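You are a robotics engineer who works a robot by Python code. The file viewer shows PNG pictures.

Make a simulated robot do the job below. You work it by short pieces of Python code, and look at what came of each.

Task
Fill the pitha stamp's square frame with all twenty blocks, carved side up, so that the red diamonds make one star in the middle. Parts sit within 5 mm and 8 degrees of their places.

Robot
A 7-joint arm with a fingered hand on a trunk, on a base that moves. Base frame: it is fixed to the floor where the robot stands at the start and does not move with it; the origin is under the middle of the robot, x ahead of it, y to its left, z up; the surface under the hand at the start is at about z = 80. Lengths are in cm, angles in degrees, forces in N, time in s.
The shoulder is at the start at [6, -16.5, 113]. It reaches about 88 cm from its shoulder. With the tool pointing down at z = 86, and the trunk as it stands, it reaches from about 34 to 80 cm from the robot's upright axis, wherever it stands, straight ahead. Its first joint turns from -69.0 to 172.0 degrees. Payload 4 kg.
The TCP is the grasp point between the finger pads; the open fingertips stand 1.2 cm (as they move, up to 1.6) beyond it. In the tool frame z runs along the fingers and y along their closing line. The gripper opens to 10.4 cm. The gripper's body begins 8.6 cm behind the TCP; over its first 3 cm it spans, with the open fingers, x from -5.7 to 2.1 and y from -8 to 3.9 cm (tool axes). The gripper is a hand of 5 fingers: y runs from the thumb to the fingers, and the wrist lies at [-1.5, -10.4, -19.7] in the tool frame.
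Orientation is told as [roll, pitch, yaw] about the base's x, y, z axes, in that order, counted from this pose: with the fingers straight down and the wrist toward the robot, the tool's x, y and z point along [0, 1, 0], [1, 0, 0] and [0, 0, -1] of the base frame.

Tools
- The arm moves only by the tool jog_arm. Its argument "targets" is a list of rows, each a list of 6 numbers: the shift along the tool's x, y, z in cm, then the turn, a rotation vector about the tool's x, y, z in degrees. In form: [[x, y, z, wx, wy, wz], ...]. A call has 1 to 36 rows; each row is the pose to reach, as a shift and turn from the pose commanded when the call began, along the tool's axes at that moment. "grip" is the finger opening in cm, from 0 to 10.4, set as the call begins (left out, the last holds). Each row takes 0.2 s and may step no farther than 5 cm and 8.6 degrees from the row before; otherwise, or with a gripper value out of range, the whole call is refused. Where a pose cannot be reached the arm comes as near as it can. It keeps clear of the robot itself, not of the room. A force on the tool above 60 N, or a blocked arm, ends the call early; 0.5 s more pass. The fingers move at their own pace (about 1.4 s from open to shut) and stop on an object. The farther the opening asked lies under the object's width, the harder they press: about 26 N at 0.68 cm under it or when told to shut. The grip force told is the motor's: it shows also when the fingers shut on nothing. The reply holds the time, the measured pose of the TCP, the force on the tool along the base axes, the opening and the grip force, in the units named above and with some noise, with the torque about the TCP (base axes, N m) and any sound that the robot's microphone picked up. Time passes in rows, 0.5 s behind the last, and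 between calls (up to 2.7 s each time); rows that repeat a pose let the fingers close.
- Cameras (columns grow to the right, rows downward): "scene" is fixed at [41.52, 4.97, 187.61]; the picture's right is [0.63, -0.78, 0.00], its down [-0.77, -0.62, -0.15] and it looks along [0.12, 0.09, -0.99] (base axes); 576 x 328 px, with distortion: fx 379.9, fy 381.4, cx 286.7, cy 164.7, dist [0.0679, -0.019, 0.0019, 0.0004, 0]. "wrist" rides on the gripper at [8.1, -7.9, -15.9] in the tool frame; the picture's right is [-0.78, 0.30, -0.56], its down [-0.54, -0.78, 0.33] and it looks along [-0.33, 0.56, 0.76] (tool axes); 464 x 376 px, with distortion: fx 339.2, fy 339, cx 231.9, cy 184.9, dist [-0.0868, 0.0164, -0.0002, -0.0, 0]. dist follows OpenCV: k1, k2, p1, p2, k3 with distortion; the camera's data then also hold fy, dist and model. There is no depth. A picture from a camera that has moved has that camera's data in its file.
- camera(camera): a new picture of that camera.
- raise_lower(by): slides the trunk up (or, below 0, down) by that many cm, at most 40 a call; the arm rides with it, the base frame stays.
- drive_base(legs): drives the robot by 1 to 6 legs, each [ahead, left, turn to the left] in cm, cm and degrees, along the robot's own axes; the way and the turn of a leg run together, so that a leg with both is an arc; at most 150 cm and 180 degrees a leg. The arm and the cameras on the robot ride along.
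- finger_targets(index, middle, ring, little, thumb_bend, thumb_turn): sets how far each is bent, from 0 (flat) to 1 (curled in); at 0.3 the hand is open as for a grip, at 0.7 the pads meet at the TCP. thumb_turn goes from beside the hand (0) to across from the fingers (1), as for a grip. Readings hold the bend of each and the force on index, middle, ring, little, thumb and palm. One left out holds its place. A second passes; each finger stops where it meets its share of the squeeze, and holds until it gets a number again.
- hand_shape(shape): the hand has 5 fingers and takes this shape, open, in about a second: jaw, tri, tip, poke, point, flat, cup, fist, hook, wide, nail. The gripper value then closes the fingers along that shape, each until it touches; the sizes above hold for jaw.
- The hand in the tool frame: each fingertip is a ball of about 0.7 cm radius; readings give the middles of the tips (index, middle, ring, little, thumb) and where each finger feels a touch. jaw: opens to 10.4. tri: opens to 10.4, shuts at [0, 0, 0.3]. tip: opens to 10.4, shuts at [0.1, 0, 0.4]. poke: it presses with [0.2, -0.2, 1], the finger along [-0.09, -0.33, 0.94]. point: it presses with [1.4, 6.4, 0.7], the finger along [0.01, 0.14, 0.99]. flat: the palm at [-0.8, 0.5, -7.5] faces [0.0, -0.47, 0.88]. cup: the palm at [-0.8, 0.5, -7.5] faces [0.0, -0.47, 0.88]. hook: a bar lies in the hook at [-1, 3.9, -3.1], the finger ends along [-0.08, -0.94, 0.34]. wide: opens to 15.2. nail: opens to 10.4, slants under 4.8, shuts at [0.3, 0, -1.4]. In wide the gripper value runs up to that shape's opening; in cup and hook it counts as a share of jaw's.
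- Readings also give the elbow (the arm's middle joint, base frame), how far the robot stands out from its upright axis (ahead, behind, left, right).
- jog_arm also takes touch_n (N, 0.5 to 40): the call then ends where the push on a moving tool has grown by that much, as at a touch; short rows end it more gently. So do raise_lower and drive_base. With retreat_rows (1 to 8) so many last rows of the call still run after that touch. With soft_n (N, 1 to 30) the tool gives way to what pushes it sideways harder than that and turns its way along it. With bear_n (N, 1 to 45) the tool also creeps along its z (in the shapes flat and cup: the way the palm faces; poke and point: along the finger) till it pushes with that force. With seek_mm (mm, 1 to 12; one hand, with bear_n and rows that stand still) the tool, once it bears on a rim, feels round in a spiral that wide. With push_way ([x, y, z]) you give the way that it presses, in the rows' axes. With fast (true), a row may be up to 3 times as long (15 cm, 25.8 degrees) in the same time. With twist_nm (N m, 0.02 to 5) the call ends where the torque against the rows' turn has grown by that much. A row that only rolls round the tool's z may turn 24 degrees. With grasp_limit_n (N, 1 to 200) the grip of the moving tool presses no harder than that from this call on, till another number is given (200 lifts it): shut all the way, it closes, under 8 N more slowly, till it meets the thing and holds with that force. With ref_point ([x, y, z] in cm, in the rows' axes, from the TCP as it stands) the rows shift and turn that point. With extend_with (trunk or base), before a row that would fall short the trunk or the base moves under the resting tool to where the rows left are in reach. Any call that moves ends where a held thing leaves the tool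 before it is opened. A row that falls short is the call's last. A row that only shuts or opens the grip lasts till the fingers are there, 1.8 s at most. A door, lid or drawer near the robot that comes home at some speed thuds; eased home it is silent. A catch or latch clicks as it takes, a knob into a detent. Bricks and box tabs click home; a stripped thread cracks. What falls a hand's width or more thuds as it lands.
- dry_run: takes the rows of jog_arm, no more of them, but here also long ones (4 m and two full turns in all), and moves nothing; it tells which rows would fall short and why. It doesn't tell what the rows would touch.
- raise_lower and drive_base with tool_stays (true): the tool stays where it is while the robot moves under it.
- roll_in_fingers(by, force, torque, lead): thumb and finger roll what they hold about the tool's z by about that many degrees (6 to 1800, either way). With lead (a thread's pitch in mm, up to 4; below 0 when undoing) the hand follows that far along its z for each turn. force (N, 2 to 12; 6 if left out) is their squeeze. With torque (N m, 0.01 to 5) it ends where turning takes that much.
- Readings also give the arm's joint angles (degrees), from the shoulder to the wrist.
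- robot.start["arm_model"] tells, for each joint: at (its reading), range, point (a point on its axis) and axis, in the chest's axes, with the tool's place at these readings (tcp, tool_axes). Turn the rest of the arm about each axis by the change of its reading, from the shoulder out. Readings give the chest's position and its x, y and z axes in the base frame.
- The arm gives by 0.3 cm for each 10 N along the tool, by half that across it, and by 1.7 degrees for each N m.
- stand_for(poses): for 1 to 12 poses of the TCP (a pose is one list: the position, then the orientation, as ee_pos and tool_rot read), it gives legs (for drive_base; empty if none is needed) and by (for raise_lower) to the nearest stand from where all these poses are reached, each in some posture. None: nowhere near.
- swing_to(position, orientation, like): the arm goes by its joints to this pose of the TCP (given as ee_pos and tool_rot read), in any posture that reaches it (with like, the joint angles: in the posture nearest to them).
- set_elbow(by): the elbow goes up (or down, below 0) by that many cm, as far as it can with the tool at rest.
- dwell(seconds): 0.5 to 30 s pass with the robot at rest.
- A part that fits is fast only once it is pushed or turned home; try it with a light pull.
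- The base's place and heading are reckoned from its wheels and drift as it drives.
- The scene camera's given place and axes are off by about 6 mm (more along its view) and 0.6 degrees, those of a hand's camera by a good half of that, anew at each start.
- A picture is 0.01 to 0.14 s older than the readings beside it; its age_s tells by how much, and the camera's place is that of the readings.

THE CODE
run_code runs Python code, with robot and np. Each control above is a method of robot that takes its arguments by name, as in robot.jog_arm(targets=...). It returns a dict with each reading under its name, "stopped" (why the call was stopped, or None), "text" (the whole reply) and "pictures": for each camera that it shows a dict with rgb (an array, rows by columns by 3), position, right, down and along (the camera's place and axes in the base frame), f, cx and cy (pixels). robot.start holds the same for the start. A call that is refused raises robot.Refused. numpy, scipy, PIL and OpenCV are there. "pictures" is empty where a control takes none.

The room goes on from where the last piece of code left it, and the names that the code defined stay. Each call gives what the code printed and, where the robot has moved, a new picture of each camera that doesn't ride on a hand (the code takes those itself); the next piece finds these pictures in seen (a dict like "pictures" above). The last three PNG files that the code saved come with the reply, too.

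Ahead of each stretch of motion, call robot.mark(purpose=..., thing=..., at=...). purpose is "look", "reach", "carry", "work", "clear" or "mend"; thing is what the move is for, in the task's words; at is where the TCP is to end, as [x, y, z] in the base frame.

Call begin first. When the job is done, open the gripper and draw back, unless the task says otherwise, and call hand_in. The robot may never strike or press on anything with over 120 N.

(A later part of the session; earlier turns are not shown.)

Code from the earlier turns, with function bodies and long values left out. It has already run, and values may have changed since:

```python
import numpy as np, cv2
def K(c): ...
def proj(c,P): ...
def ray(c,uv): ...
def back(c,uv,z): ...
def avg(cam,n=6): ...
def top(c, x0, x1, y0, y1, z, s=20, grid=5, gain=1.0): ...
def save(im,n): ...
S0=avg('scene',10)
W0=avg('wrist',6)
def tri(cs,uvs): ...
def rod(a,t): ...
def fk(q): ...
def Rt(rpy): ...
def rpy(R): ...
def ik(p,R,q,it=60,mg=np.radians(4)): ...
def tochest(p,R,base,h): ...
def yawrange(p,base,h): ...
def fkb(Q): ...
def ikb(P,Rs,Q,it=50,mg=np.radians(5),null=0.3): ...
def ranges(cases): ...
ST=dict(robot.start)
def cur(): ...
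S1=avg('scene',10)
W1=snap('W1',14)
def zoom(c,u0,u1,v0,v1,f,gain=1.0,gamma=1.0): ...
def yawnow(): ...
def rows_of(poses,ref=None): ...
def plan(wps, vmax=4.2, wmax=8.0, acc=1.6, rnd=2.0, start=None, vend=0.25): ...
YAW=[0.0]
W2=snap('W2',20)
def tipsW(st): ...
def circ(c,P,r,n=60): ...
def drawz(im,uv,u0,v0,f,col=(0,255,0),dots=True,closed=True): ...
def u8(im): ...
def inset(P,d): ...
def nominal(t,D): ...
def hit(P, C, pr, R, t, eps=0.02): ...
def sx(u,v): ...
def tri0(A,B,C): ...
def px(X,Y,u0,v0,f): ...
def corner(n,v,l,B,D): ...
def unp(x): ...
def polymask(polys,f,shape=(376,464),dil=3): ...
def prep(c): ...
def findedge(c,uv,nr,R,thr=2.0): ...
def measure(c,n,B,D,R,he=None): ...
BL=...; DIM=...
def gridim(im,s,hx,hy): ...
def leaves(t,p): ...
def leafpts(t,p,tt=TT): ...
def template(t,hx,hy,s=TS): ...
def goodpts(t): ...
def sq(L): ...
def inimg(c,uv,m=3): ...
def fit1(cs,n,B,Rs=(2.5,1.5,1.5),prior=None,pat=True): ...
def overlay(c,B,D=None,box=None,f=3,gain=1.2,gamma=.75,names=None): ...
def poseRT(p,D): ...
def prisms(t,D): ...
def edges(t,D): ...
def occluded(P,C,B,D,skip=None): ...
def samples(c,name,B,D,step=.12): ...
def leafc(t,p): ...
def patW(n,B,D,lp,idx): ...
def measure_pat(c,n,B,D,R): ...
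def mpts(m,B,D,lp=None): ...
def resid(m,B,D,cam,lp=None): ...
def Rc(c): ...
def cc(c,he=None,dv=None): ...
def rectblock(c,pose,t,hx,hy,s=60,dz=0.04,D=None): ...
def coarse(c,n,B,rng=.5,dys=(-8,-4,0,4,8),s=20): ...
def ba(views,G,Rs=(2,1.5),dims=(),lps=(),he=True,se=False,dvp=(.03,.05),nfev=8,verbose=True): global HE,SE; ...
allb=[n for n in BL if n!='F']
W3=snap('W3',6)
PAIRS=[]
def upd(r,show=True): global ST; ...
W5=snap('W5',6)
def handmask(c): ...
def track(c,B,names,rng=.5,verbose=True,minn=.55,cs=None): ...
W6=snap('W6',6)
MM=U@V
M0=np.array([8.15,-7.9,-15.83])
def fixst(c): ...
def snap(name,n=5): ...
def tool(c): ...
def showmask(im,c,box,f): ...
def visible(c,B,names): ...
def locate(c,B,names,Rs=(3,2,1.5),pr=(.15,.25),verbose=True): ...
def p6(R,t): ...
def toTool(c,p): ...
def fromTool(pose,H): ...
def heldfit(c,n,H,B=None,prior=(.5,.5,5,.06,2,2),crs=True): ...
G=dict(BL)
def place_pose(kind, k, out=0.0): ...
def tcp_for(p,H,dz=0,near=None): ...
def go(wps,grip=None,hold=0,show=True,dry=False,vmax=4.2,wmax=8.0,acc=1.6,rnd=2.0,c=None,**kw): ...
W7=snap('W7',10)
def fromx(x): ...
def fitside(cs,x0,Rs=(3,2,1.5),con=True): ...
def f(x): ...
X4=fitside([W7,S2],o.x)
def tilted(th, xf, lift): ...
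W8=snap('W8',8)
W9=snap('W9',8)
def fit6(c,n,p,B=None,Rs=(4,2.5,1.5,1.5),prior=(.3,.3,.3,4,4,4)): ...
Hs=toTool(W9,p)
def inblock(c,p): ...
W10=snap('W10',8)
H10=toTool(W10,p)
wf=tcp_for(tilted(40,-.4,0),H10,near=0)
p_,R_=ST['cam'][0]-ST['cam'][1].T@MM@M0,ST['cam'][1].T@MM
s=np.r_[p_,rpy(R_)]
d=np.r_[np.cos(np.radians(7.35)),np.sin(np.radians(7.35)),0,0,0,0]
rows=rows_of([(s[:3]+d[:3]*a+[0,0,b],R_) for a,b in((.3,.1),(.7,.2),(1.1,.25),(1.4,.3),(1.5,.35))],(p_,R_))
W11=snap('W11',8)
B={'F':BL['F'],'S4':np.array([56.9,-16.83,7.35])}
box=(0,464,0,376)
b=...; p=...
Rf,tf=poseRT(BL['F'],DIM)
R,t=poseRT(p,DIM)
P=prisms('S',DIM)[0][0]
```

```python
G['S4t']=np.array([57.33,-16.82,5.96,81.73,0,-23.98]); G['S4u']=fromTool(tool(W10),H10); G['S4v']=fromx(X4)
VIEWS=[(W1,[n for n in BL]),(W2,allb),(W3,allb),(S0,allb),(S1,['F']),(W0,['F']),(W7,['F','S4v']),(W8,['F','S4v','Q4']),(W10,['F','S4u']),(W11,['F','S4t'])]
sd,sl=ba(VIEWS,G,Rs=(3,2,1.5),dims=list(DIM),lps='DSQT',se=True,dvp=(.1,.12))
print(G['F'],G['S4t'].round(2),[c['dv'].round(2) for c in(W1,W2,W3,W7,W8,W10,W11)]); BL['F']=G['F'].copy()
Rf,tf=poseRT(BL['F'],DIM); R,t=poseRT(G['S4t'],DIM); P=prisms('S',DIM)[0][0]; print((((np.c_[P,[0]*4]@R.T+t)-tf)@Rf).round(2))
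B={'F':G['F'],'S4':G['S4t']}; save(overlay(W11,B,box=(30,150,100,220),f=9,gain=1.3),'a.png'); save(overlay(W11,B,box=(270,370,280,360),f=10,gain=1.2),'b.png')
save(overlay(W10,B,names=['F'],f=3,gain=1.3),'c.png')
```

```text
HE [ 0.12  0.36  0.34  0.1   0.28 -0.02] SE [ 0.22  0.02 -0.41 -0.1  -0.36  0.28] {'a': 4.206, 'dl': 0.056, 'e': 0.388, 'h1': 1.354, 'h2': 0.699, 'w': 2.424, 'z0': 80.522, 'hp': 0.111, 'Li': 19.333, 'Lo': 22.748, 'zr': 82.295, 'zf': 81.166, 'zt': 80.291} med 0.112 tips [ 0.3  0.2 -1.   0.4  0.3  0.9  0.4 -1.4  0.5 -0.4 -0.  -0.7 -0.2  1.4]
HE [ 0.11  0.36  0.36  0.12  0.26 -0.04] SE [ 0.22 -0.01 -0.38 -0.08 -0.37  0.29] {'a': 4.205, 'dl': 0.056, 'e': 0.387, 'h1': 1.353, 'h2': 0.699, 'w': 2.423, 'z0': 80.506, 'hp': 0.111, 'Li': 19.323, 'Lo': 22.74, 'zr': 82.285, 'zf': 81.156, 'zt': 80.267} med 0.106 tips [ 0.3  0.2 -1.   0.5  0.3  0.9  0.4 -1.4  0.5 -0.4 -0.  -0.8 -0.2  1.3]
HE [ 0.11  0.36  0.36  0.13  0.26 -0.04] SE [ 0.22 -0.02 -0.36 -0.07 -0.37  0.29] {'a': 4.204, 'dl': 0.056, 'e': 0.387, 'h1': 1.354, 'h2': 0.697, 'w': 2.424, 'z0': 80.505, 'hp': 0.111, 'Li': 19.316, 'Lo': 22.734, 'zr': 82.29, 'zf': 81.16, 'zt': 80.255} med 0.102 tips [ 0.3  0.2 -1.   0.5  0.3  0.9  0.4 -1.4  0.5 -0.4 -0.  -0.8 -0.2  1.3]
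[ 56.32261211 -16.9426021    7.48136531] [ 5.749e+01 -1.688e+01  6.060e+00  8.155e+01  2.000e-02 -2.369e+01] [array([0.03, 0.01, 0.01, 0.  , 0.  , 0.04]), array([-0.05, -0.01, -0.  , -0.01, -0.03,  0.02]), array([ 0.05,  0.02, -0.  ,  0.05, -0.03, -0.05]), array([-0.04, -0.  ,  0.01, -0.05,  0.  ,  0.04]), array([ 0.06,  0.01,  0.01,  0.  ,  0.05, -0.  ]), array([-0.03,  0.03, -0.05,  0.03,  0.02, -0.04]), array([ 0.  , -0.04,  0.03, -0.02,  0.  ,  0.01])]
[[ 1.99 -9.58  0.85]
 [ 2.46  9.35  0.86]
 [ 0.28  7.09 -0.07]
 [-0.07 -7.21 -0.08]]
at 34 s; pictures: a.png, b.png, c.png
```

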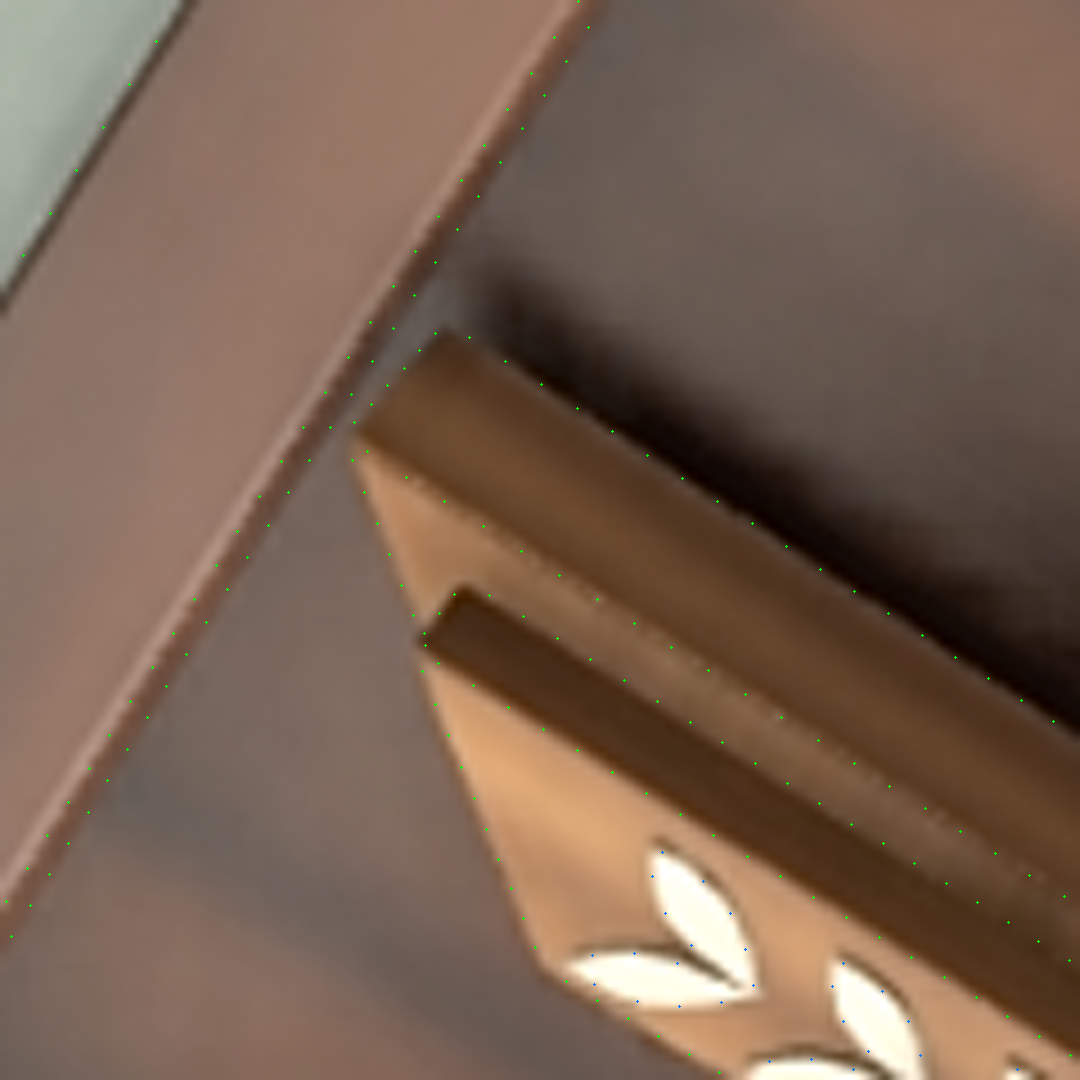

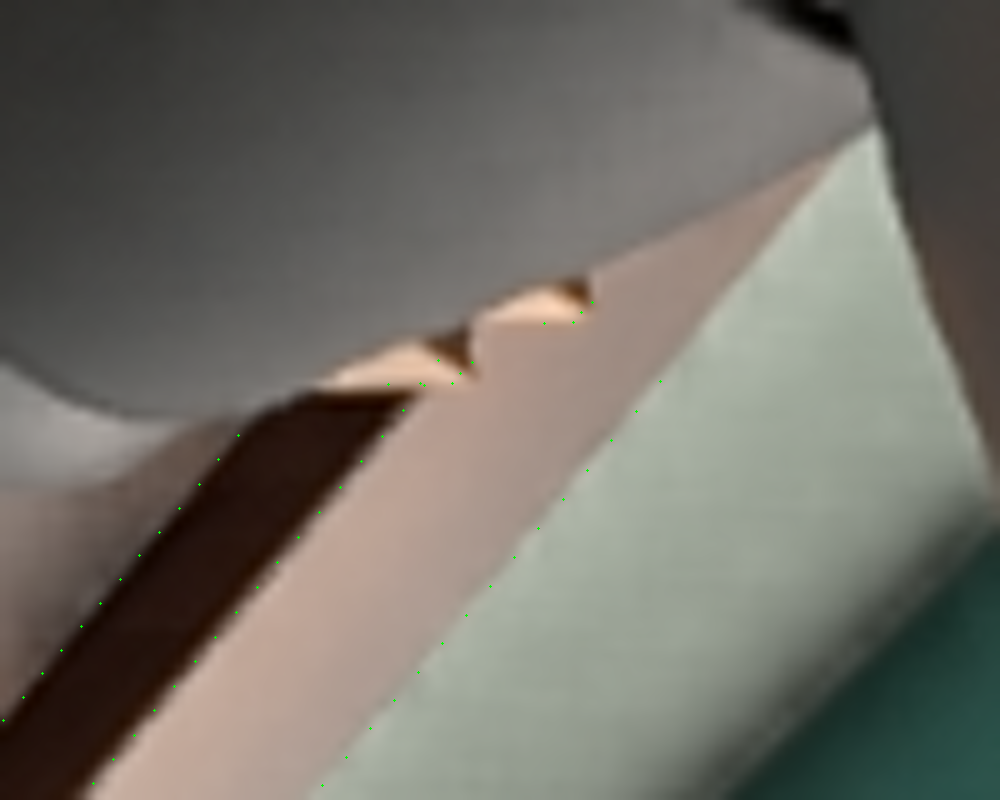

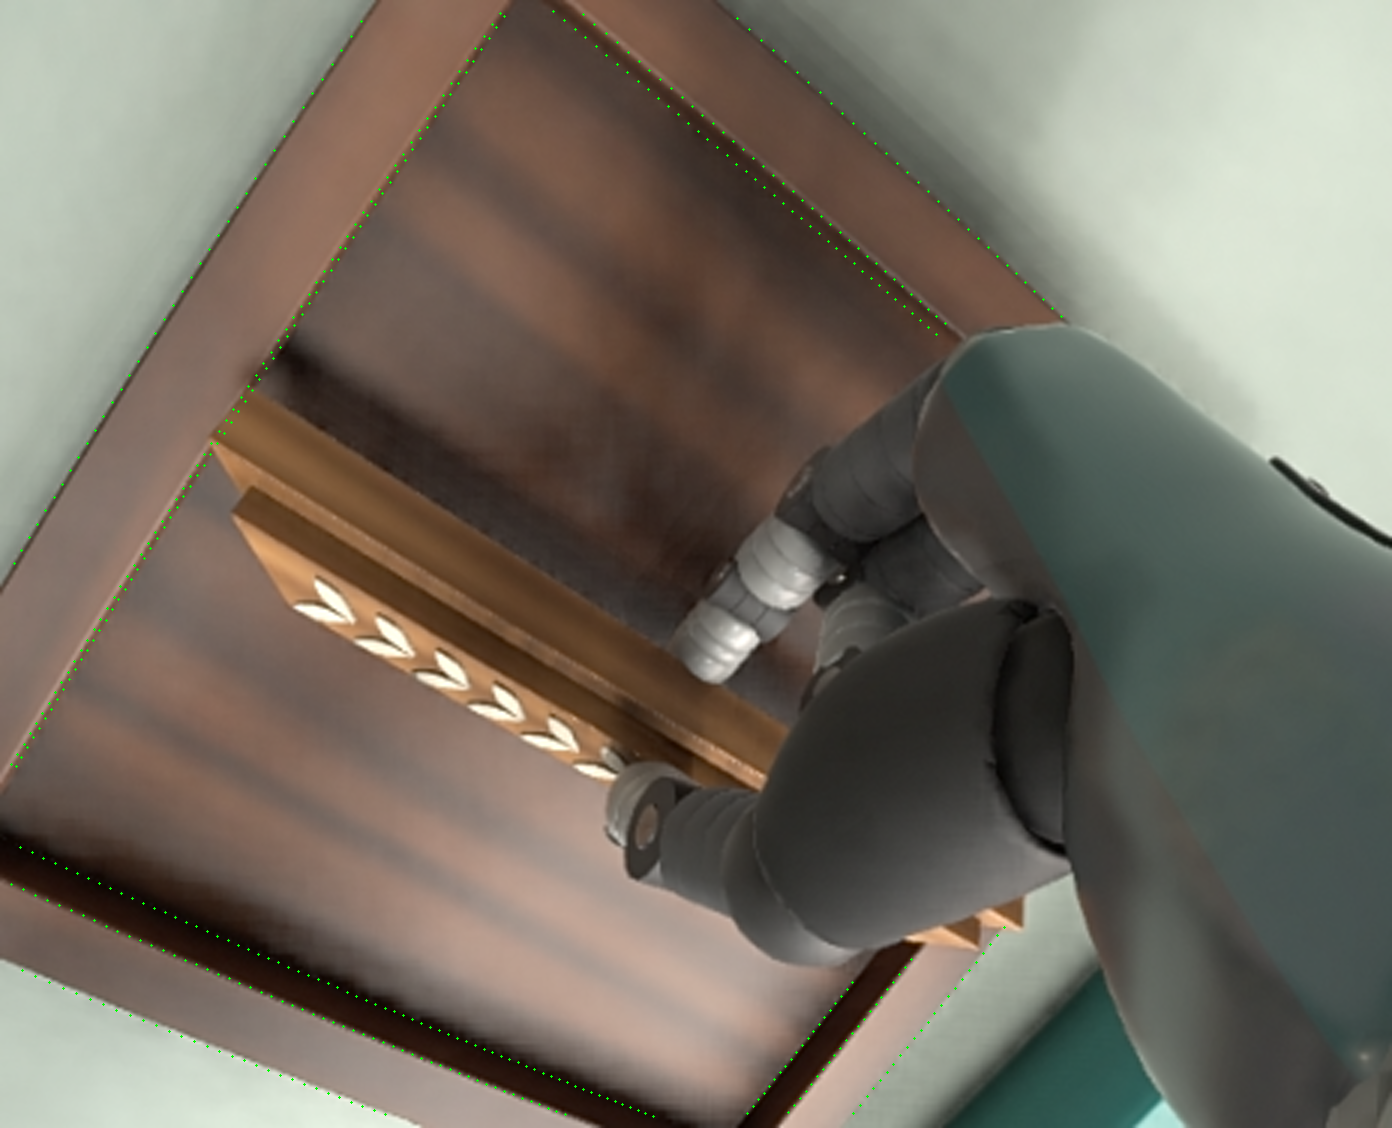

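```python
for n in BL:
    if n in G and n not in('S4','S3','D8'): BL[n]=G[n].copy()
r=upd(robot.jog_arm(targets=[[0]*6]*3+[[.1,0,0,0,0,0],[.22,0,0,0,0,0]],grip=1.3,grasp_limit_n=2.5))
W12=snap('W12',8); B={'F':BL['F'],'S4':np.array([57.6,-16.7,6.5])}; locate(W12,B,['F']); print(tool(W12)[0],rpy(tool(W12)[1]))
b=coarse(W12,'S4',B,rng=1.0); print(b); B['S4']=b[1]; B.update(track(W12,B,['S4'])); B['S4']=fit6(W12,'S4',B['S4'],B); print(B['S4'].round(2))
box=(0,464,0,376); save(showmask(overlay(W12,B,box=box,f=3,gain=1.3),W12,box,3),'a.png')
```

```text
t 36.2 pos [58.6, -16.55, 83.89] rot [-0.4, 41.9, 6.8] F [0.1, 0.7, 1.0] gap 1.52 gf 0.0 ff [0.1, 0.1] tips [[0.14, 1.33, 0.32], [-0.04, -1.37, 0.28]] touch None cam [  8.07  -7.92 -15.56] stop None 
loc ['F'] dv [ 0.06  0.03 -0.01  0.02  0.01 -0.02] n 393 med 0.1
[ 58.48089718 -16.66484762  83.71657539] [-0.50566184 41.96991024  6.80247867]
(0.6994624756621822, array([ 57.31890893, -16.88299674,   6.5       ]))
S4 0.7 [ 57.38 -16.87   7.08] d [0.07 0.02 0.58] (511, 0.18)
fit6 S4 [ 0.03 -0.01 -0.08  0.1  -1.3   0.13] 472 0.12
[ 5.741e+01 -1.688e+01  7.200e+00  8.108e+01 -6.000e-02 -1.300e+00]
at 36 s; pictures: scene, a.png
```

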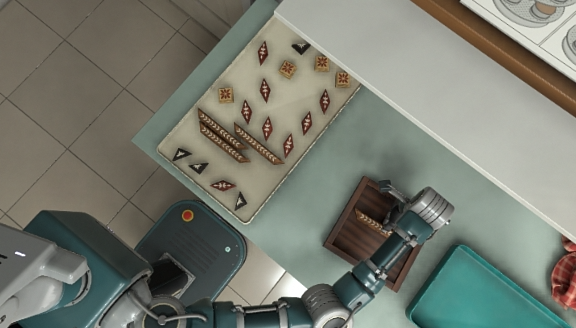

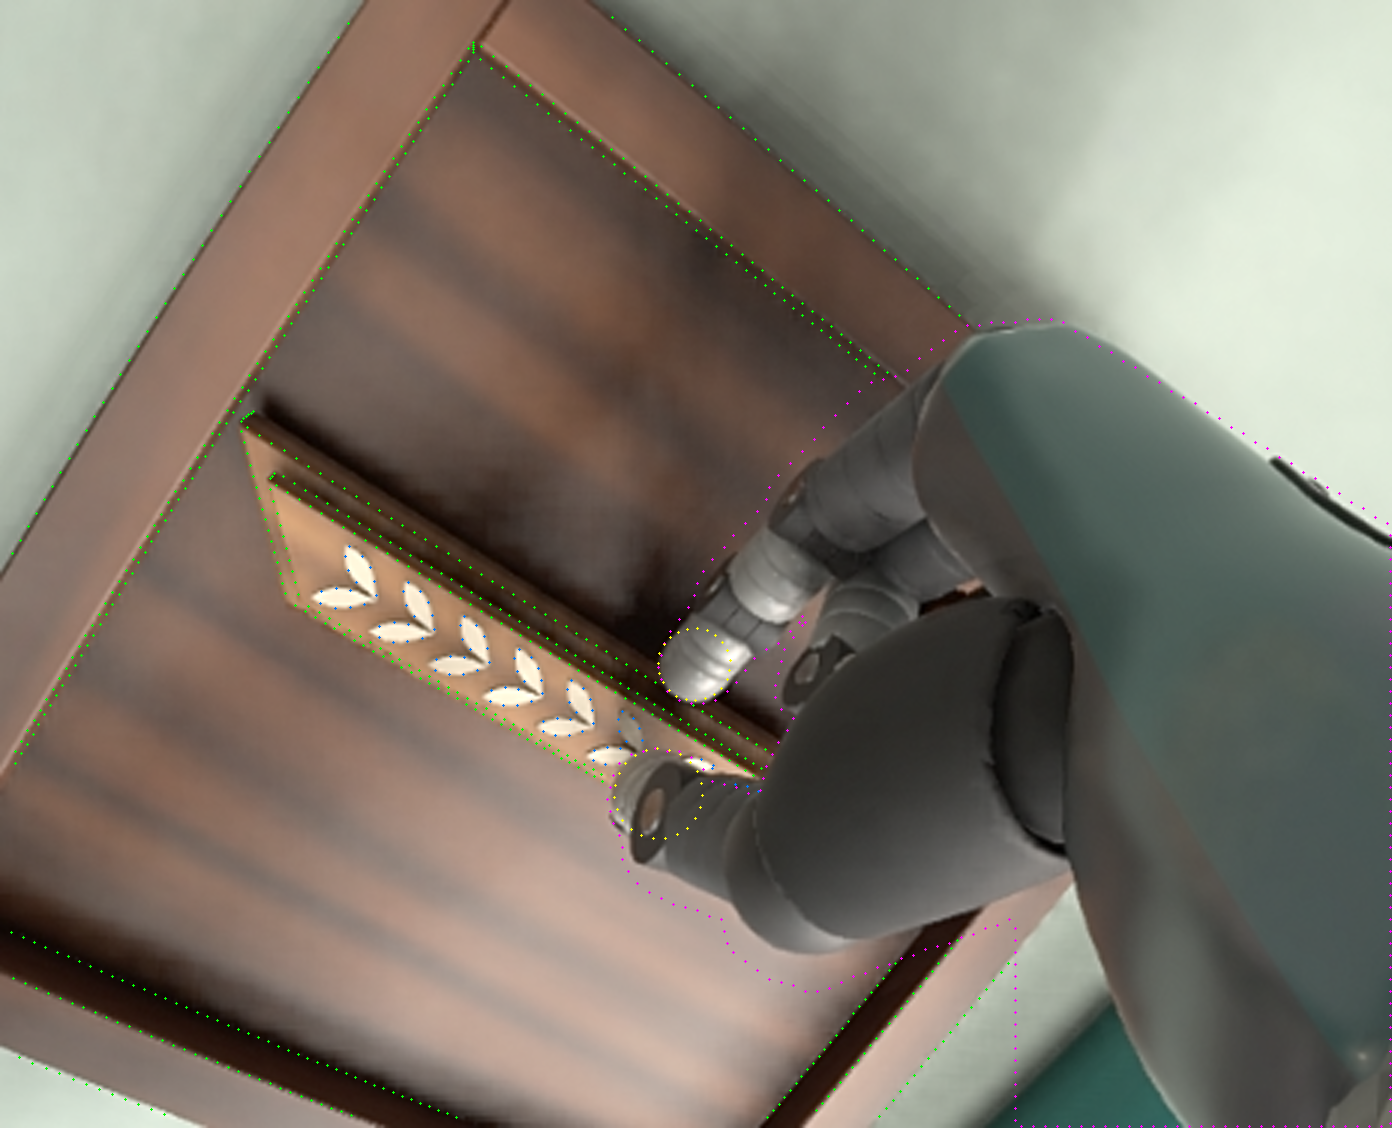

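```python
G['S4f']=np.array([57.4,-16.88,7.2]); G['S4b']=np.array([44.46,24.74,-.85]); G['S4c']=np.array([44.25,24.75,1.1]); G['S3b']=BL['S3'].copy(); G['D8b']=BL['D8'].copy()
rest=[n for n in allb if n not in('S4','S3','D8')]
VIEWS+=[(W12,['F','S4f']),(W5,rest+['S4b','S3b','D8b']),(W6,rest+['S4c','S3b','D8b'])]
for c,nm in((W5,'S4b'),(W6,'S4c')):
    locate(c,G,rest); G.update(track(c,G,[nm,'S3b','D8b'],verbose=False))
sd,sl=ba(VIEWS,G,Rs=(2,1.5),dims=list(DIM),lps='DSQT',se=True,dvp=(.08,.1))
print(G['F'],G['S4f'].round(2),[c['dv'].round(2) for c in(W1,W2,W3,W5,W6,W7,W8,W10,W11,W12)],sd[:6].round(2))
for n in rest+['F']: BL[n]=G[n].copy()
BL['S3']=G['S3b'].copy(); BL['D8']=G['D8b'].copy(); BL['S4']=G['S4f'].copy()
print('failed pinch: tips in the block',inblock(W6,G['S4c']),'top',DIM['h1']+DIM['h2'])
print(np.mean([p[0] for p in PAIRS],0),np.std([p[0] for p in PAIRS],0))
```

```text
loc ['D2', 'D3', 'D4', 'D6', 'D7', 'Q4', 'T2', 'T3', 'S1', 'S2'] dv [ 0.03  0.03 -0.19 -0.08 -0.02  0.04] n 3573 med 0.12
loc ['D3', 'D4', 'D5', 'D6', 'D7', 'Q4', 'T2', 'T3', 'S1', 'S2'] dv [-0.11  0.11 -0.17  0.06  0.06  0.02] n 3278 med 0.13
HE [ 0.12  0.36  0.37  0.12  0.27 -0.06] SE [ 0.22 -0.04 -0.32 -0.06 -0.37  0.28] {'a': 4.196, 'dl': 0.055, 'e': 0.386, 'h1': 1.346, 'h2': 0.699, 'w': 2.417, 'z0': 80.608, 'hp': 0.109, 'Li': 19.302, 'Lo': 22.714, 'zr': 82.31, 'zf': 81.167, 'zt': 80.269} med 0.111 tips [ 0.3  0.1 -0.9  0.5  0.3  0.9  0.4 -1.5  0.5 -0.3  0.  -0.8 -0.2  1.3]
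HE [ 0.12  0.36  0.37  0.12  0.27 -0.06] SE [ 0.22 -0.04 -0.32 -0.06 -0.37  0.28] {'a': 4.196, 'dl': 0.055, 'e': 0.386, 'h1': 1.345, 'h2': 0.699, 'w': 2.418, 'z0': 80.61, 'hp': 0.109, 'Li': 19.302, 'Lo': 22.714, 'zr': 82.311, 'zf': 81.166, 'zt': 80.269} med 0.107 tips [ 0.3  0.1 -0.9  0.5  0.3  0.9  0.4 -1.5  0.5 -0.3 -0.  -0.8 -0.2  1.3]
[ 56.31286912 -16.93971027   7.4767217 ] [ 57.37 -16.86   7.09] [array([ 0.02, -0.02,  0.02, -0.  , -0.  ,  0.03]), array([-0.04, -0.04,  0.06, -0.01, -0.03,  0.  ]), array([ 0.06, -0.01,  0.07,  0.04, -0.03, -0.07]), array([ 0.05, -0.01, -0.12, -0.08, -0.01,  0.02]), array([-0.08,  0.08, -0.1 ,  0.04,  0.05,  0.01]), array([-0.05, -0.01,  0.02, -0.05, -0.  ,  0.03]), array([0.05, 0.01, 0.03, 0.05, 0.01, 0.  ]), array([-0.04,  0.03, -0.04,  0.03,  0.02, -0.03]), array([-0.01, -0.04,  0.04, -0.01,  0.01,  0.01]), array([ 0.05,  0.03,  0.01,  0.02,  0.01, -0.01])] [0.03 0.03 0.07 0.07 0.05 0.08]
failed pinch: tips in the block [[ 1.2  -0.03  2.02]
 [-1.35 -0.    2.14]] top 2.0440067782375237
[  8.14399688  -7.87875796 -15.76675517] [0.08233577 0.07609088 0.11275106]
at 36 s; pictures: none, as the robot has not moved
```

```python
PIN=np.array([.06,-.06,.335])
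def grasp_pose(p,loc,ang,h,near=0,tilt=(0,0)):
    # loc: pinch middle in the block's plane; ang: thumb->index direction in the block; h: height of the tips' middles
    R,t=poseRT(np.array(p),DIM); yaw=p[2]+ang; yaw+=360*round((near-yaw)/360)
    Rl=rod([0,0,1],np.radians(yaw))@Rt([tilt[0],tilt[1],0]); e=rpy(Rl); e[2]+=360*round((yaw-e[2])/360)
    return np.r_[t+R@np.r_[loc,h]-Rl@PIN,e]
g=grasp_pose(BL['S4'],[0,0],0,2.03); print(g)
robot.mark(purpose='mend',thing='border strip block',at=[float(v) for v in g[:3].round(1)])
r=go([[58.4,-16.8,84.9,0,32,7],g+[0,0,1.3,0,0,0],g+[0,0,.8,0,0,0]],c=W12,grip=2.3,rnd=1.0)
W13=snap('W13'); B={'F':BL['F'],'S4':BL['S4']}; locate(W13,B,['F','S4']); print(inblock(W13,BL['S4']))
r=go([g],c=W13)
r=upd(robot.jog_arm(targets=[[0]*6],grip=0,grasp_limit_n=3.5))
W14=snap('W14'); locate(W14,B,['F']); B.update(track(W14,B,['S4'])); p=fit6(W14,'S4',B['S4'],B,Rs=(1.5,1.5),prior=(.3,.3,.1,2,2,2)); H=toTool(W14,p); print(inblock(W14,p),H[1].round(3))
box=(0,464,0,376); save(showmask(overlay(W14,B,box=box,f=3,gain=1.3),W14,box,3),'a.png')
```

```text
[ 57.43392581 -16.91359106  83.5307957    0.           0.
   7.09222765]
t 38.1 pos [57.62, -16.83, 84.52] rot [0.2, 0.0, 7.2] F [-0.9, -0.2, -0.1] gap 2.47 gf 0.0 ff [0.0, 0.1] tips [[-0.03, 1.8, 0.44], [-0.08, -1.88, 0.31]] touch None cam [  8.19  -7.95 -15.85] stop None 
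   rows 8 q [7.0, 75.9, -8.2, 95.6, 75.7, -53.4, 0.4] elbow [15.12, -21.55, 104.68] chest z 112.91 [180.0, -150.0]
loc ['F', 'S4'] dv [-0.12 -0.04 -0.08 -0.04 -0.05  0.  ] n 950 med 0.14
[[ 1.86 -0.02  2.86]
 [-1.82 -0.07  2.98]]
t 38.9 pos [57.47, -16.96, 83.59] rot [0.4, 0.1, 7.3] F [-0.3, -0.7, -1.2] gap 2.47 gf 0.0 ff [0.1, 0.1] tips [[-0.03, 1.8, 0.44], [-0.08, -1.88, 0.31]] touch None cam [  8.35  -7.81 -15.71] stop None 
   rows 2 q [6.7, 75.0, -8.6, 94.9, 75.3, -52.7, -0.2] elbow [15.19, -21.31, 104.14] chest z 112.91 [170.0, -150.0]
t 40.0 pos [57.57, -16.87, 83.71] rot [0.4, 0.0, 7.2] F [-0.5, -0.6, 1.3] gap 1.3 gf 4.0 ff [2.2, 2.6] tips [[0.11, 1.28, 0.4], [-0.05, -1.52, 0.26]] touch [[0.09, 0.86, 0.58], None, None, None, [0.02, -0.89, 0.38]] cam [  8.22  -7.93 -15.6 ] stop None 
loc ['F'] dv [-0.   -0.1   0.03 -0.1   0.09  0.07] n 314 med 0.1
S4 0.66 [ 57.46 -16.86   7.69] d [0.09 0.   0.6 ] (584, 0.13)
fit6 S4 [-0.02  0.01  0.05  0.11 -0.13  0.  ] 584 0.11
[[ 1.36 -0.    1.91]
 [-1.44 -0.14  2.06]] [ 0.099 -0.067  2.316]
at 40 s; pictures: scene, a.png
```

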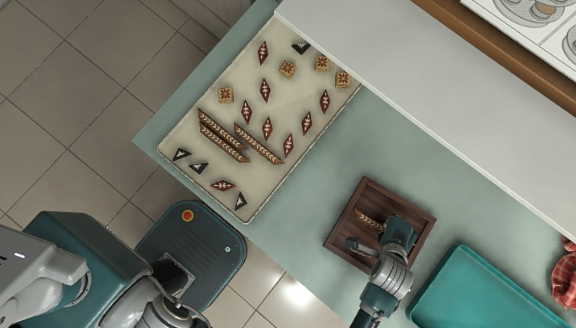

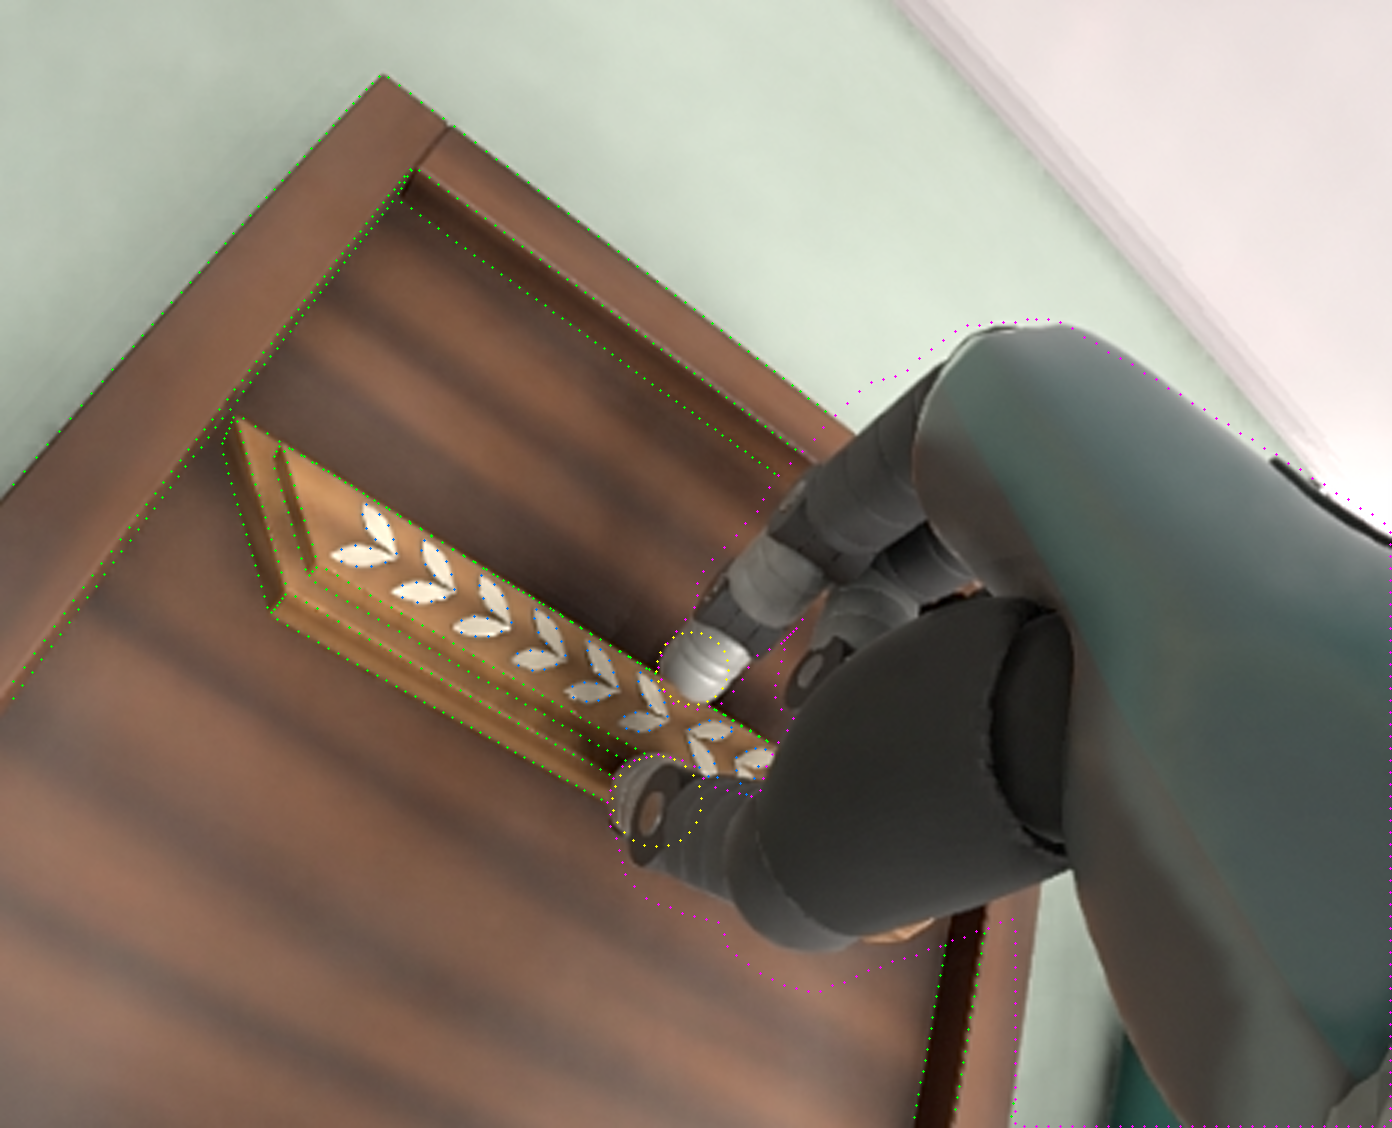

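```python
s=np.r_[tool(W14)[0],rpy(tool(W14)[1])]; w=tcp_for(place_pose('S',0,-.25),H,.45); print(w)
robot.mark(purpose='carry',thing='border strip block',at=[float(v) for v in w[:3].round(1)])
r=go([s+[0,0,.45,0,0,0],w],c=W14,rnd=.5,vmax=2.0)
W15=snap('W15'); B={'F':BL['F'],'S4':fromTool(tool(W15),H)}; locate(W15,B,['F']); B['S4']=fromTool(tool(W15),H); p=fit6(W15,'S4',B['S4'],B,Rs=(3,1.5,1.5)); H15=toTool(W15,p); print(p.round(2),inblock(W15,p),H15[1].round(3),(H15[1]-H[1]).round(3)); B['S4']=p
print(tool(W15)[0]-w[:3],rpy(tool(W15)[1])-w[3:])
save(showmask(overlay(W15,B,box=box,f=3,gain=1.3),W15,box,3),'a.png')
```

```text
[ 64.45559779 -15.97551095  83.93136403   0.10255803   0.28529451
   7.01478916]
t 41.6 pos [64.38, -15.88, 83.82] rot [0.0, 0.2, 6.8] F [-0.6, 0.2, -1.0] gap 1.45 gf 3.4 ff [3.4, 3.3] tips [[0.11, 1.28, 0.4], [-0.08, -1.46, 0.3]] touch [[0.1, 0.78, 0.45], None, None, None, [0.0, -0.84, 0.34]] cam [  8.17  -7.97 -15.85] stop None 
   rows 5 q [30.1, 61.2, -19.2, 82.9, 65.8, -62.9, -4.3] elbow [22.26, -17.92, 99.16] chest z 112.93 [110.0, -80.0]
loc ['F'] dv [ 0.13 -0.06 -0.1  -0.12  0.04  0.19] n 198 med 0.18
fit6 S4 [ 0.05  0.03  0.03  0.06  0.71 -0.21] 585 0.12
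[ 6.442e+01 -1.581e+01  7.170e+00  8.146e+01 -3.000e-02  5.700e-01] [[ 1.28 -0.02  1.9 ]
 [-1.46 -0.2   1.98]] [ 0.124 -0.012  2.29 ] [ 0.025  0.054 -0.026]
[-0.00521974  0.0445174  -0.18042564] [-0.17516333 -0.13365671 -0.09400883]
at 42 s; pictures: scene, a.png
```

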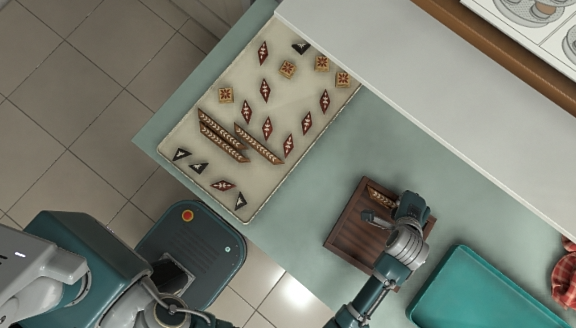

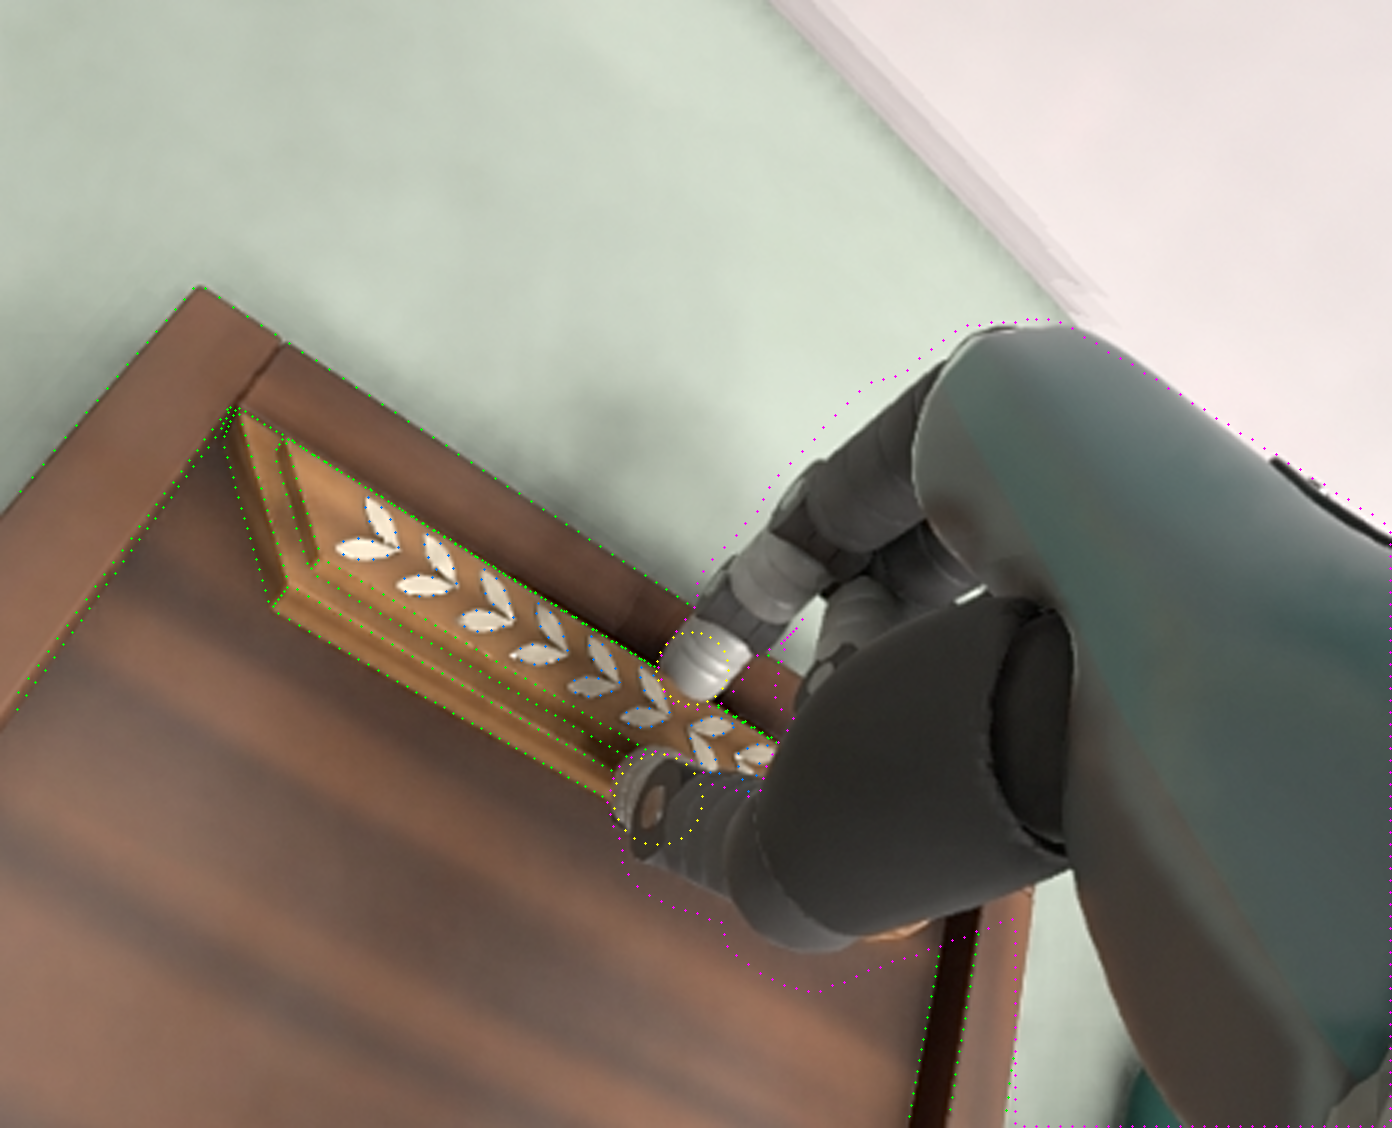

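```python
w=tcp_for(place_pose('S',0,.12),H15,.0); print(w,w[:3]-tool(W15)[0])
r=go([w],c=W15,hold=0)
W16=snap('W16'); B={'F':BL['F'],'S4':fromTool(tool(W16),H15)}; locate(W16,B,['F']); B['S4']=fromTool(tool(W16),H15); p=fit6(W16,'S4',B['S4'],B,Rs=(3,1.5,1.5)); print(p.round(2),place_pose('S',0,.12).round(2),inblock(W16,p),toTool(W16,p)[1].round(3)); B['S4']=p
save(showmask(overlay(W16,B,box=(0,340,60,376),f=4,gain=1.3),W16,(0,340,60,376),4),'a.png')
```

```text
[ 6.47433383e+01 -1.59560870e+01  8.34556863e+01 -4.36821058e-02
 -4.16209530e-01  7.22273264e+00] [ 0.2929603  -0.02509344 -0.29525211]
t 42.0 pos [64.74, -15.73, 83.57] rot [0.0, -0.6, 7.2] F [-0.8, -0.7, 0.3] gap 1.46 gf 3.3 ff [3.4, 3.5] tips [[0.11, 1.28, 0.4], [-0.08, -1.46, 0.3]] touch [[0.08, 0.83, 0.41], None, None, None, [0.0, -0.78, 0.33]] cam [  8.03  -7.94 -15.81] stop None 
   rows 1 q [30.0, 60.8, -19.2, 82.5, 65.9, -62.0, -5.1] elbow [22.41, -17.79, 99.12] chest z 112.93 [110.0, -80.0]
loc ['F'] dv [-0.   -0.03 -0.02 -0.04 -0.01  0.04] n 149 med 0.1
fit6 S4 [-0.02  0.02  0.02  0.34 -0.05  0.15] 586 0.1
[ 64.67 -15.77   7.67  81.27   0.23  -0.2 ] [ 64.73 -15.83   7.48] [[ 1.29 -0.03  1.88]
 [-1.45 -0.2   1.96]] [ 0.144 -0.025  2.27 ]
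at 42 s; pictures: scene, a.png
```

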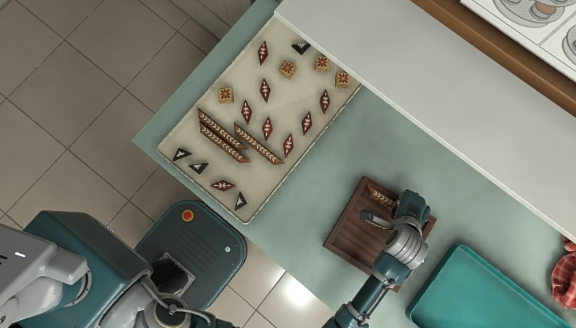

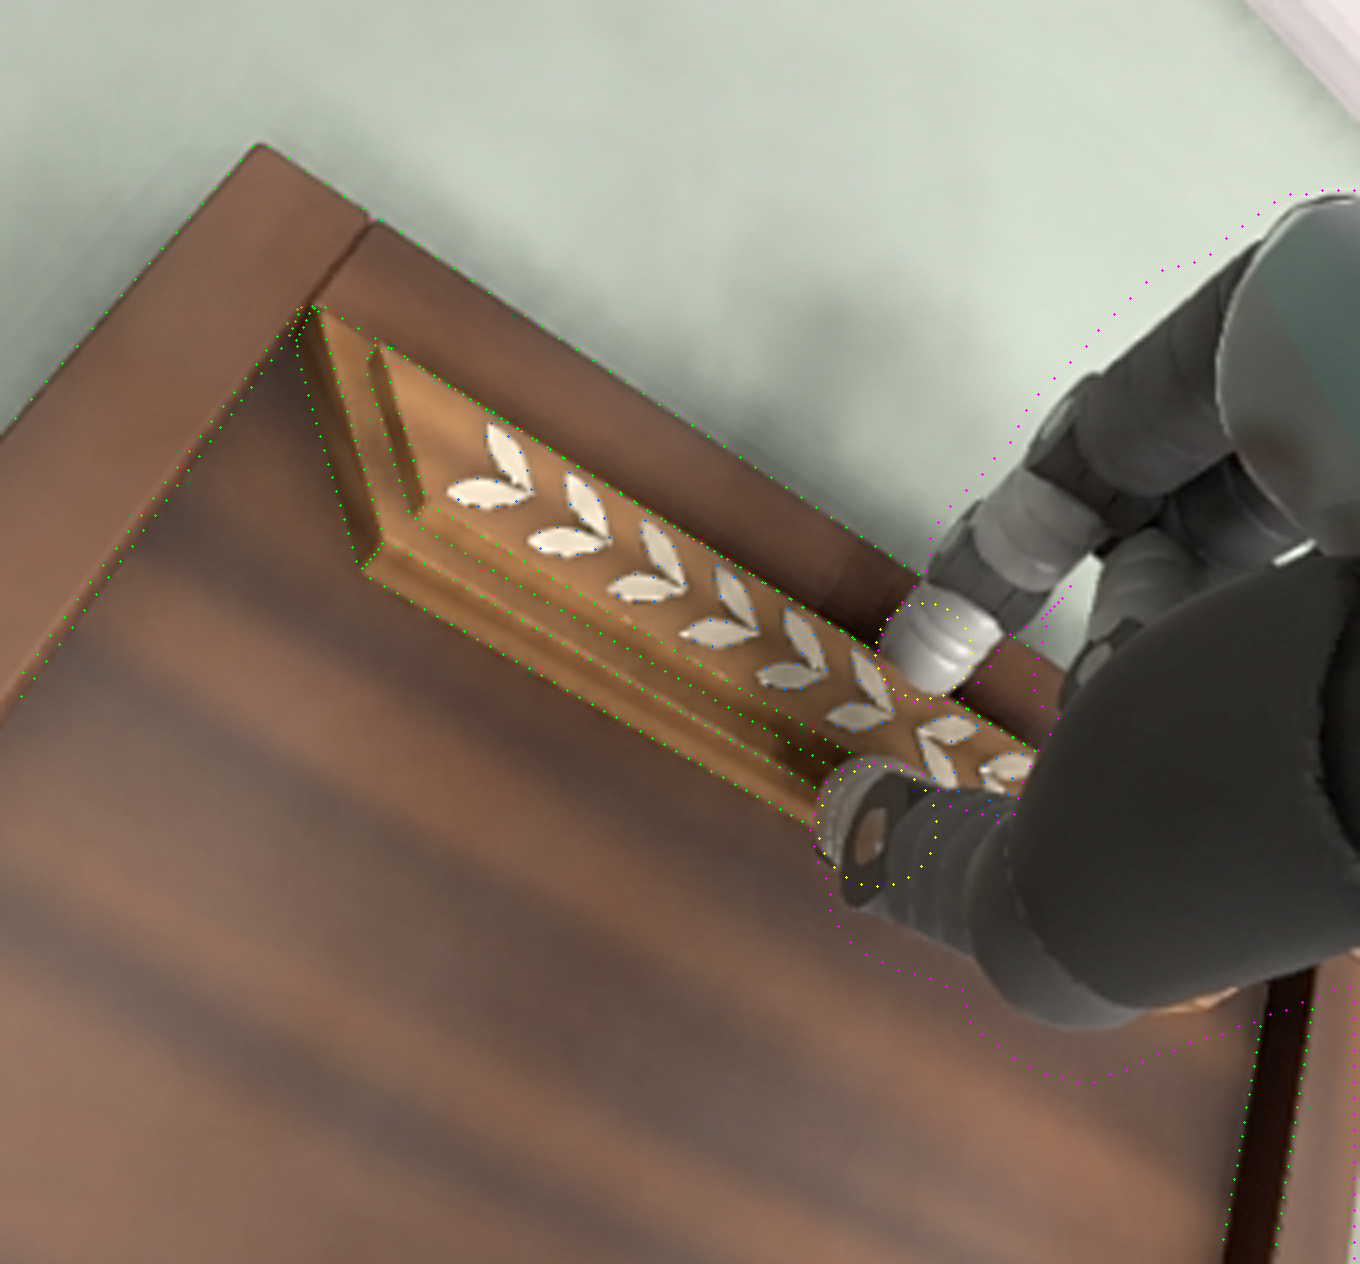

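```python
TRAY=[n for n in BL if n not in('F','S4')]; INF=['S4']; BL['S4']=place_pose('S',0,.1); NP=[20]
def pose6(c,near=None):
    p,R=tool(c); e=rpy(R); e[2]+=360*round(((YAW[0] if near is None else near)-e[2])/360); return np.r_[p,e]
def go(wps,grip=None,hold=0,pre=0,show=True,dry=False,vmax=4.2,wmax=8.0,acc=1.6,rnd=2.0,c=None,**kw):
    ref=tool(c) if c is not None else (ST['cam'][0]-ST['cam'][1].T@MM@M0,ST['cam'][1].T@MM)
    s=np.r_[ref[0],rpy(ref[1])]; s[5]+=360*round((YAW[0]-s[5])/360)
    O=plan(wps,vmax,wmax,acc,rnd,start=s)
    rows=rows_of([(o[:3],Rt(o[3:])) for o in O],ref); rows=[[0.]*6]*pre+rows+[rows[-1]]*hold
    if dry:
        t=robot.dry_run(targets=rows[:36])['text'].split('fingertips')[0].strip(); print(len(rows),t); return t.startswith('every row')
    assert len(rows)<=36,len(rows)
    if grip is not None: kw['grip']=float(grip)
    r=robot.jog_arm(targets=rows,**kw); YAW[0]=wps[-1][5]
    upd(r,show)
    if show: print('   rows',len(rows),'q',r['joint angles'],'elbow',r['elbow'],'chest z',r['chest position'][2],[l for l in r['text'].split('\n') if 'short' in l or 'sound' in l or 'heard' in l])
    return r
def arc(s,e,z,dz0=1.5,dz1=1.0):
    # up, across (turning on the way), down
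    a=s.copy(); a[2]=max(z,s[2]); b=e.copy(); b[2]=max(z,e[2]); return [a,b,e]
def look(names,skip=(),verbose=False):
    NP[0]+=1; c=snap('P%d'%NP[0]); c['names']=locate(c,BL,[n for n in names if n not in skip],verbose=verbose); c['B']={k:v.copy() for k,v in BL.items()}; return c
def show(c,B,name='a.png',box=(0,400,40,376),f=3,gain=1.3): save(showmask(overlay(c,B,box=box,f=f,gain=gain),c,box,f),name)
def mark(purpose,thing,w): robot.mark(purpose=purpose,thing=thing,at=[float(v) for v in np.round(w[:3],1)])
NAME={'S':'border strip block','D':'red diamond block','Q':'square block','T':'triangle block'}
g=grasp_pose(BL['S1'],[0,0],0,2.0); hv=g+[0,0,1.3,0,0,0]; s=pose6(W16)
go(arc(s,hv,86.5),c=W16,dry=True,pre=2)
mark('reach',NAME['S'],g)
r=go(arc(s,hv,86.5),c=W16,grip=2.3,pre=2,hold=1,rnd=2.5)
c=look(TRAY,verbose=True); o=track(c,BL,['S1','S2','S3','D4']); print(pose6(c)-hv)
show(c,{k:BL[k] for k in TRAY})
```

```text
16 every row is in reach
t 46.5 pos [53.77, 24.84, 84.42] rot [0.2, 0.0, -0.1] F [-0.9, 0.6, 0.9] gap 2.25 gf 0.2 ff [0.0, 0.0] tips [[0.03, 1.72, 0.43], [-0.05, -1.88, 0.32]] touch None cam [  8.06  -7.72 -15.77] stop None 
   rows 17 q [37.4, 26.9, -49.3, 124.3, 17.8, -102.9, 56.8] elbow [32.22, -2.4, 89.47] chest z 113.2 []
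loc ['D2', 'D3', 'D4', 'D7', 'Q1', 'Q2', 'Q3', 'Q4', 'S1', 'S2', 'S3'] dv [-0.06  0.02  0.01  0.06 -0.06 -0.05] n 4175 med 0.13
S1 0.78 [53.76 24.81 -0.25] d [ 0.    0.01 -0.02] (622, 0.09)
S2 0.83 [50.5  35.47 -0.26] d [ 0.   -0.   -0.06] (485, 0.11)
S3 0.83 [47.9  32.53  0.83] d [0. 0. 0.] (531, 0.09)
D4 0.74 [59.48 25.54 32.94] d [-0.01 -0.    0.09] (355, 0.1)
[ 0.0226336  -0.01767287  0.12627005  0.13851905  0.06625991 -0.01525011]
at 47 s; pictures: scene, a.png
```

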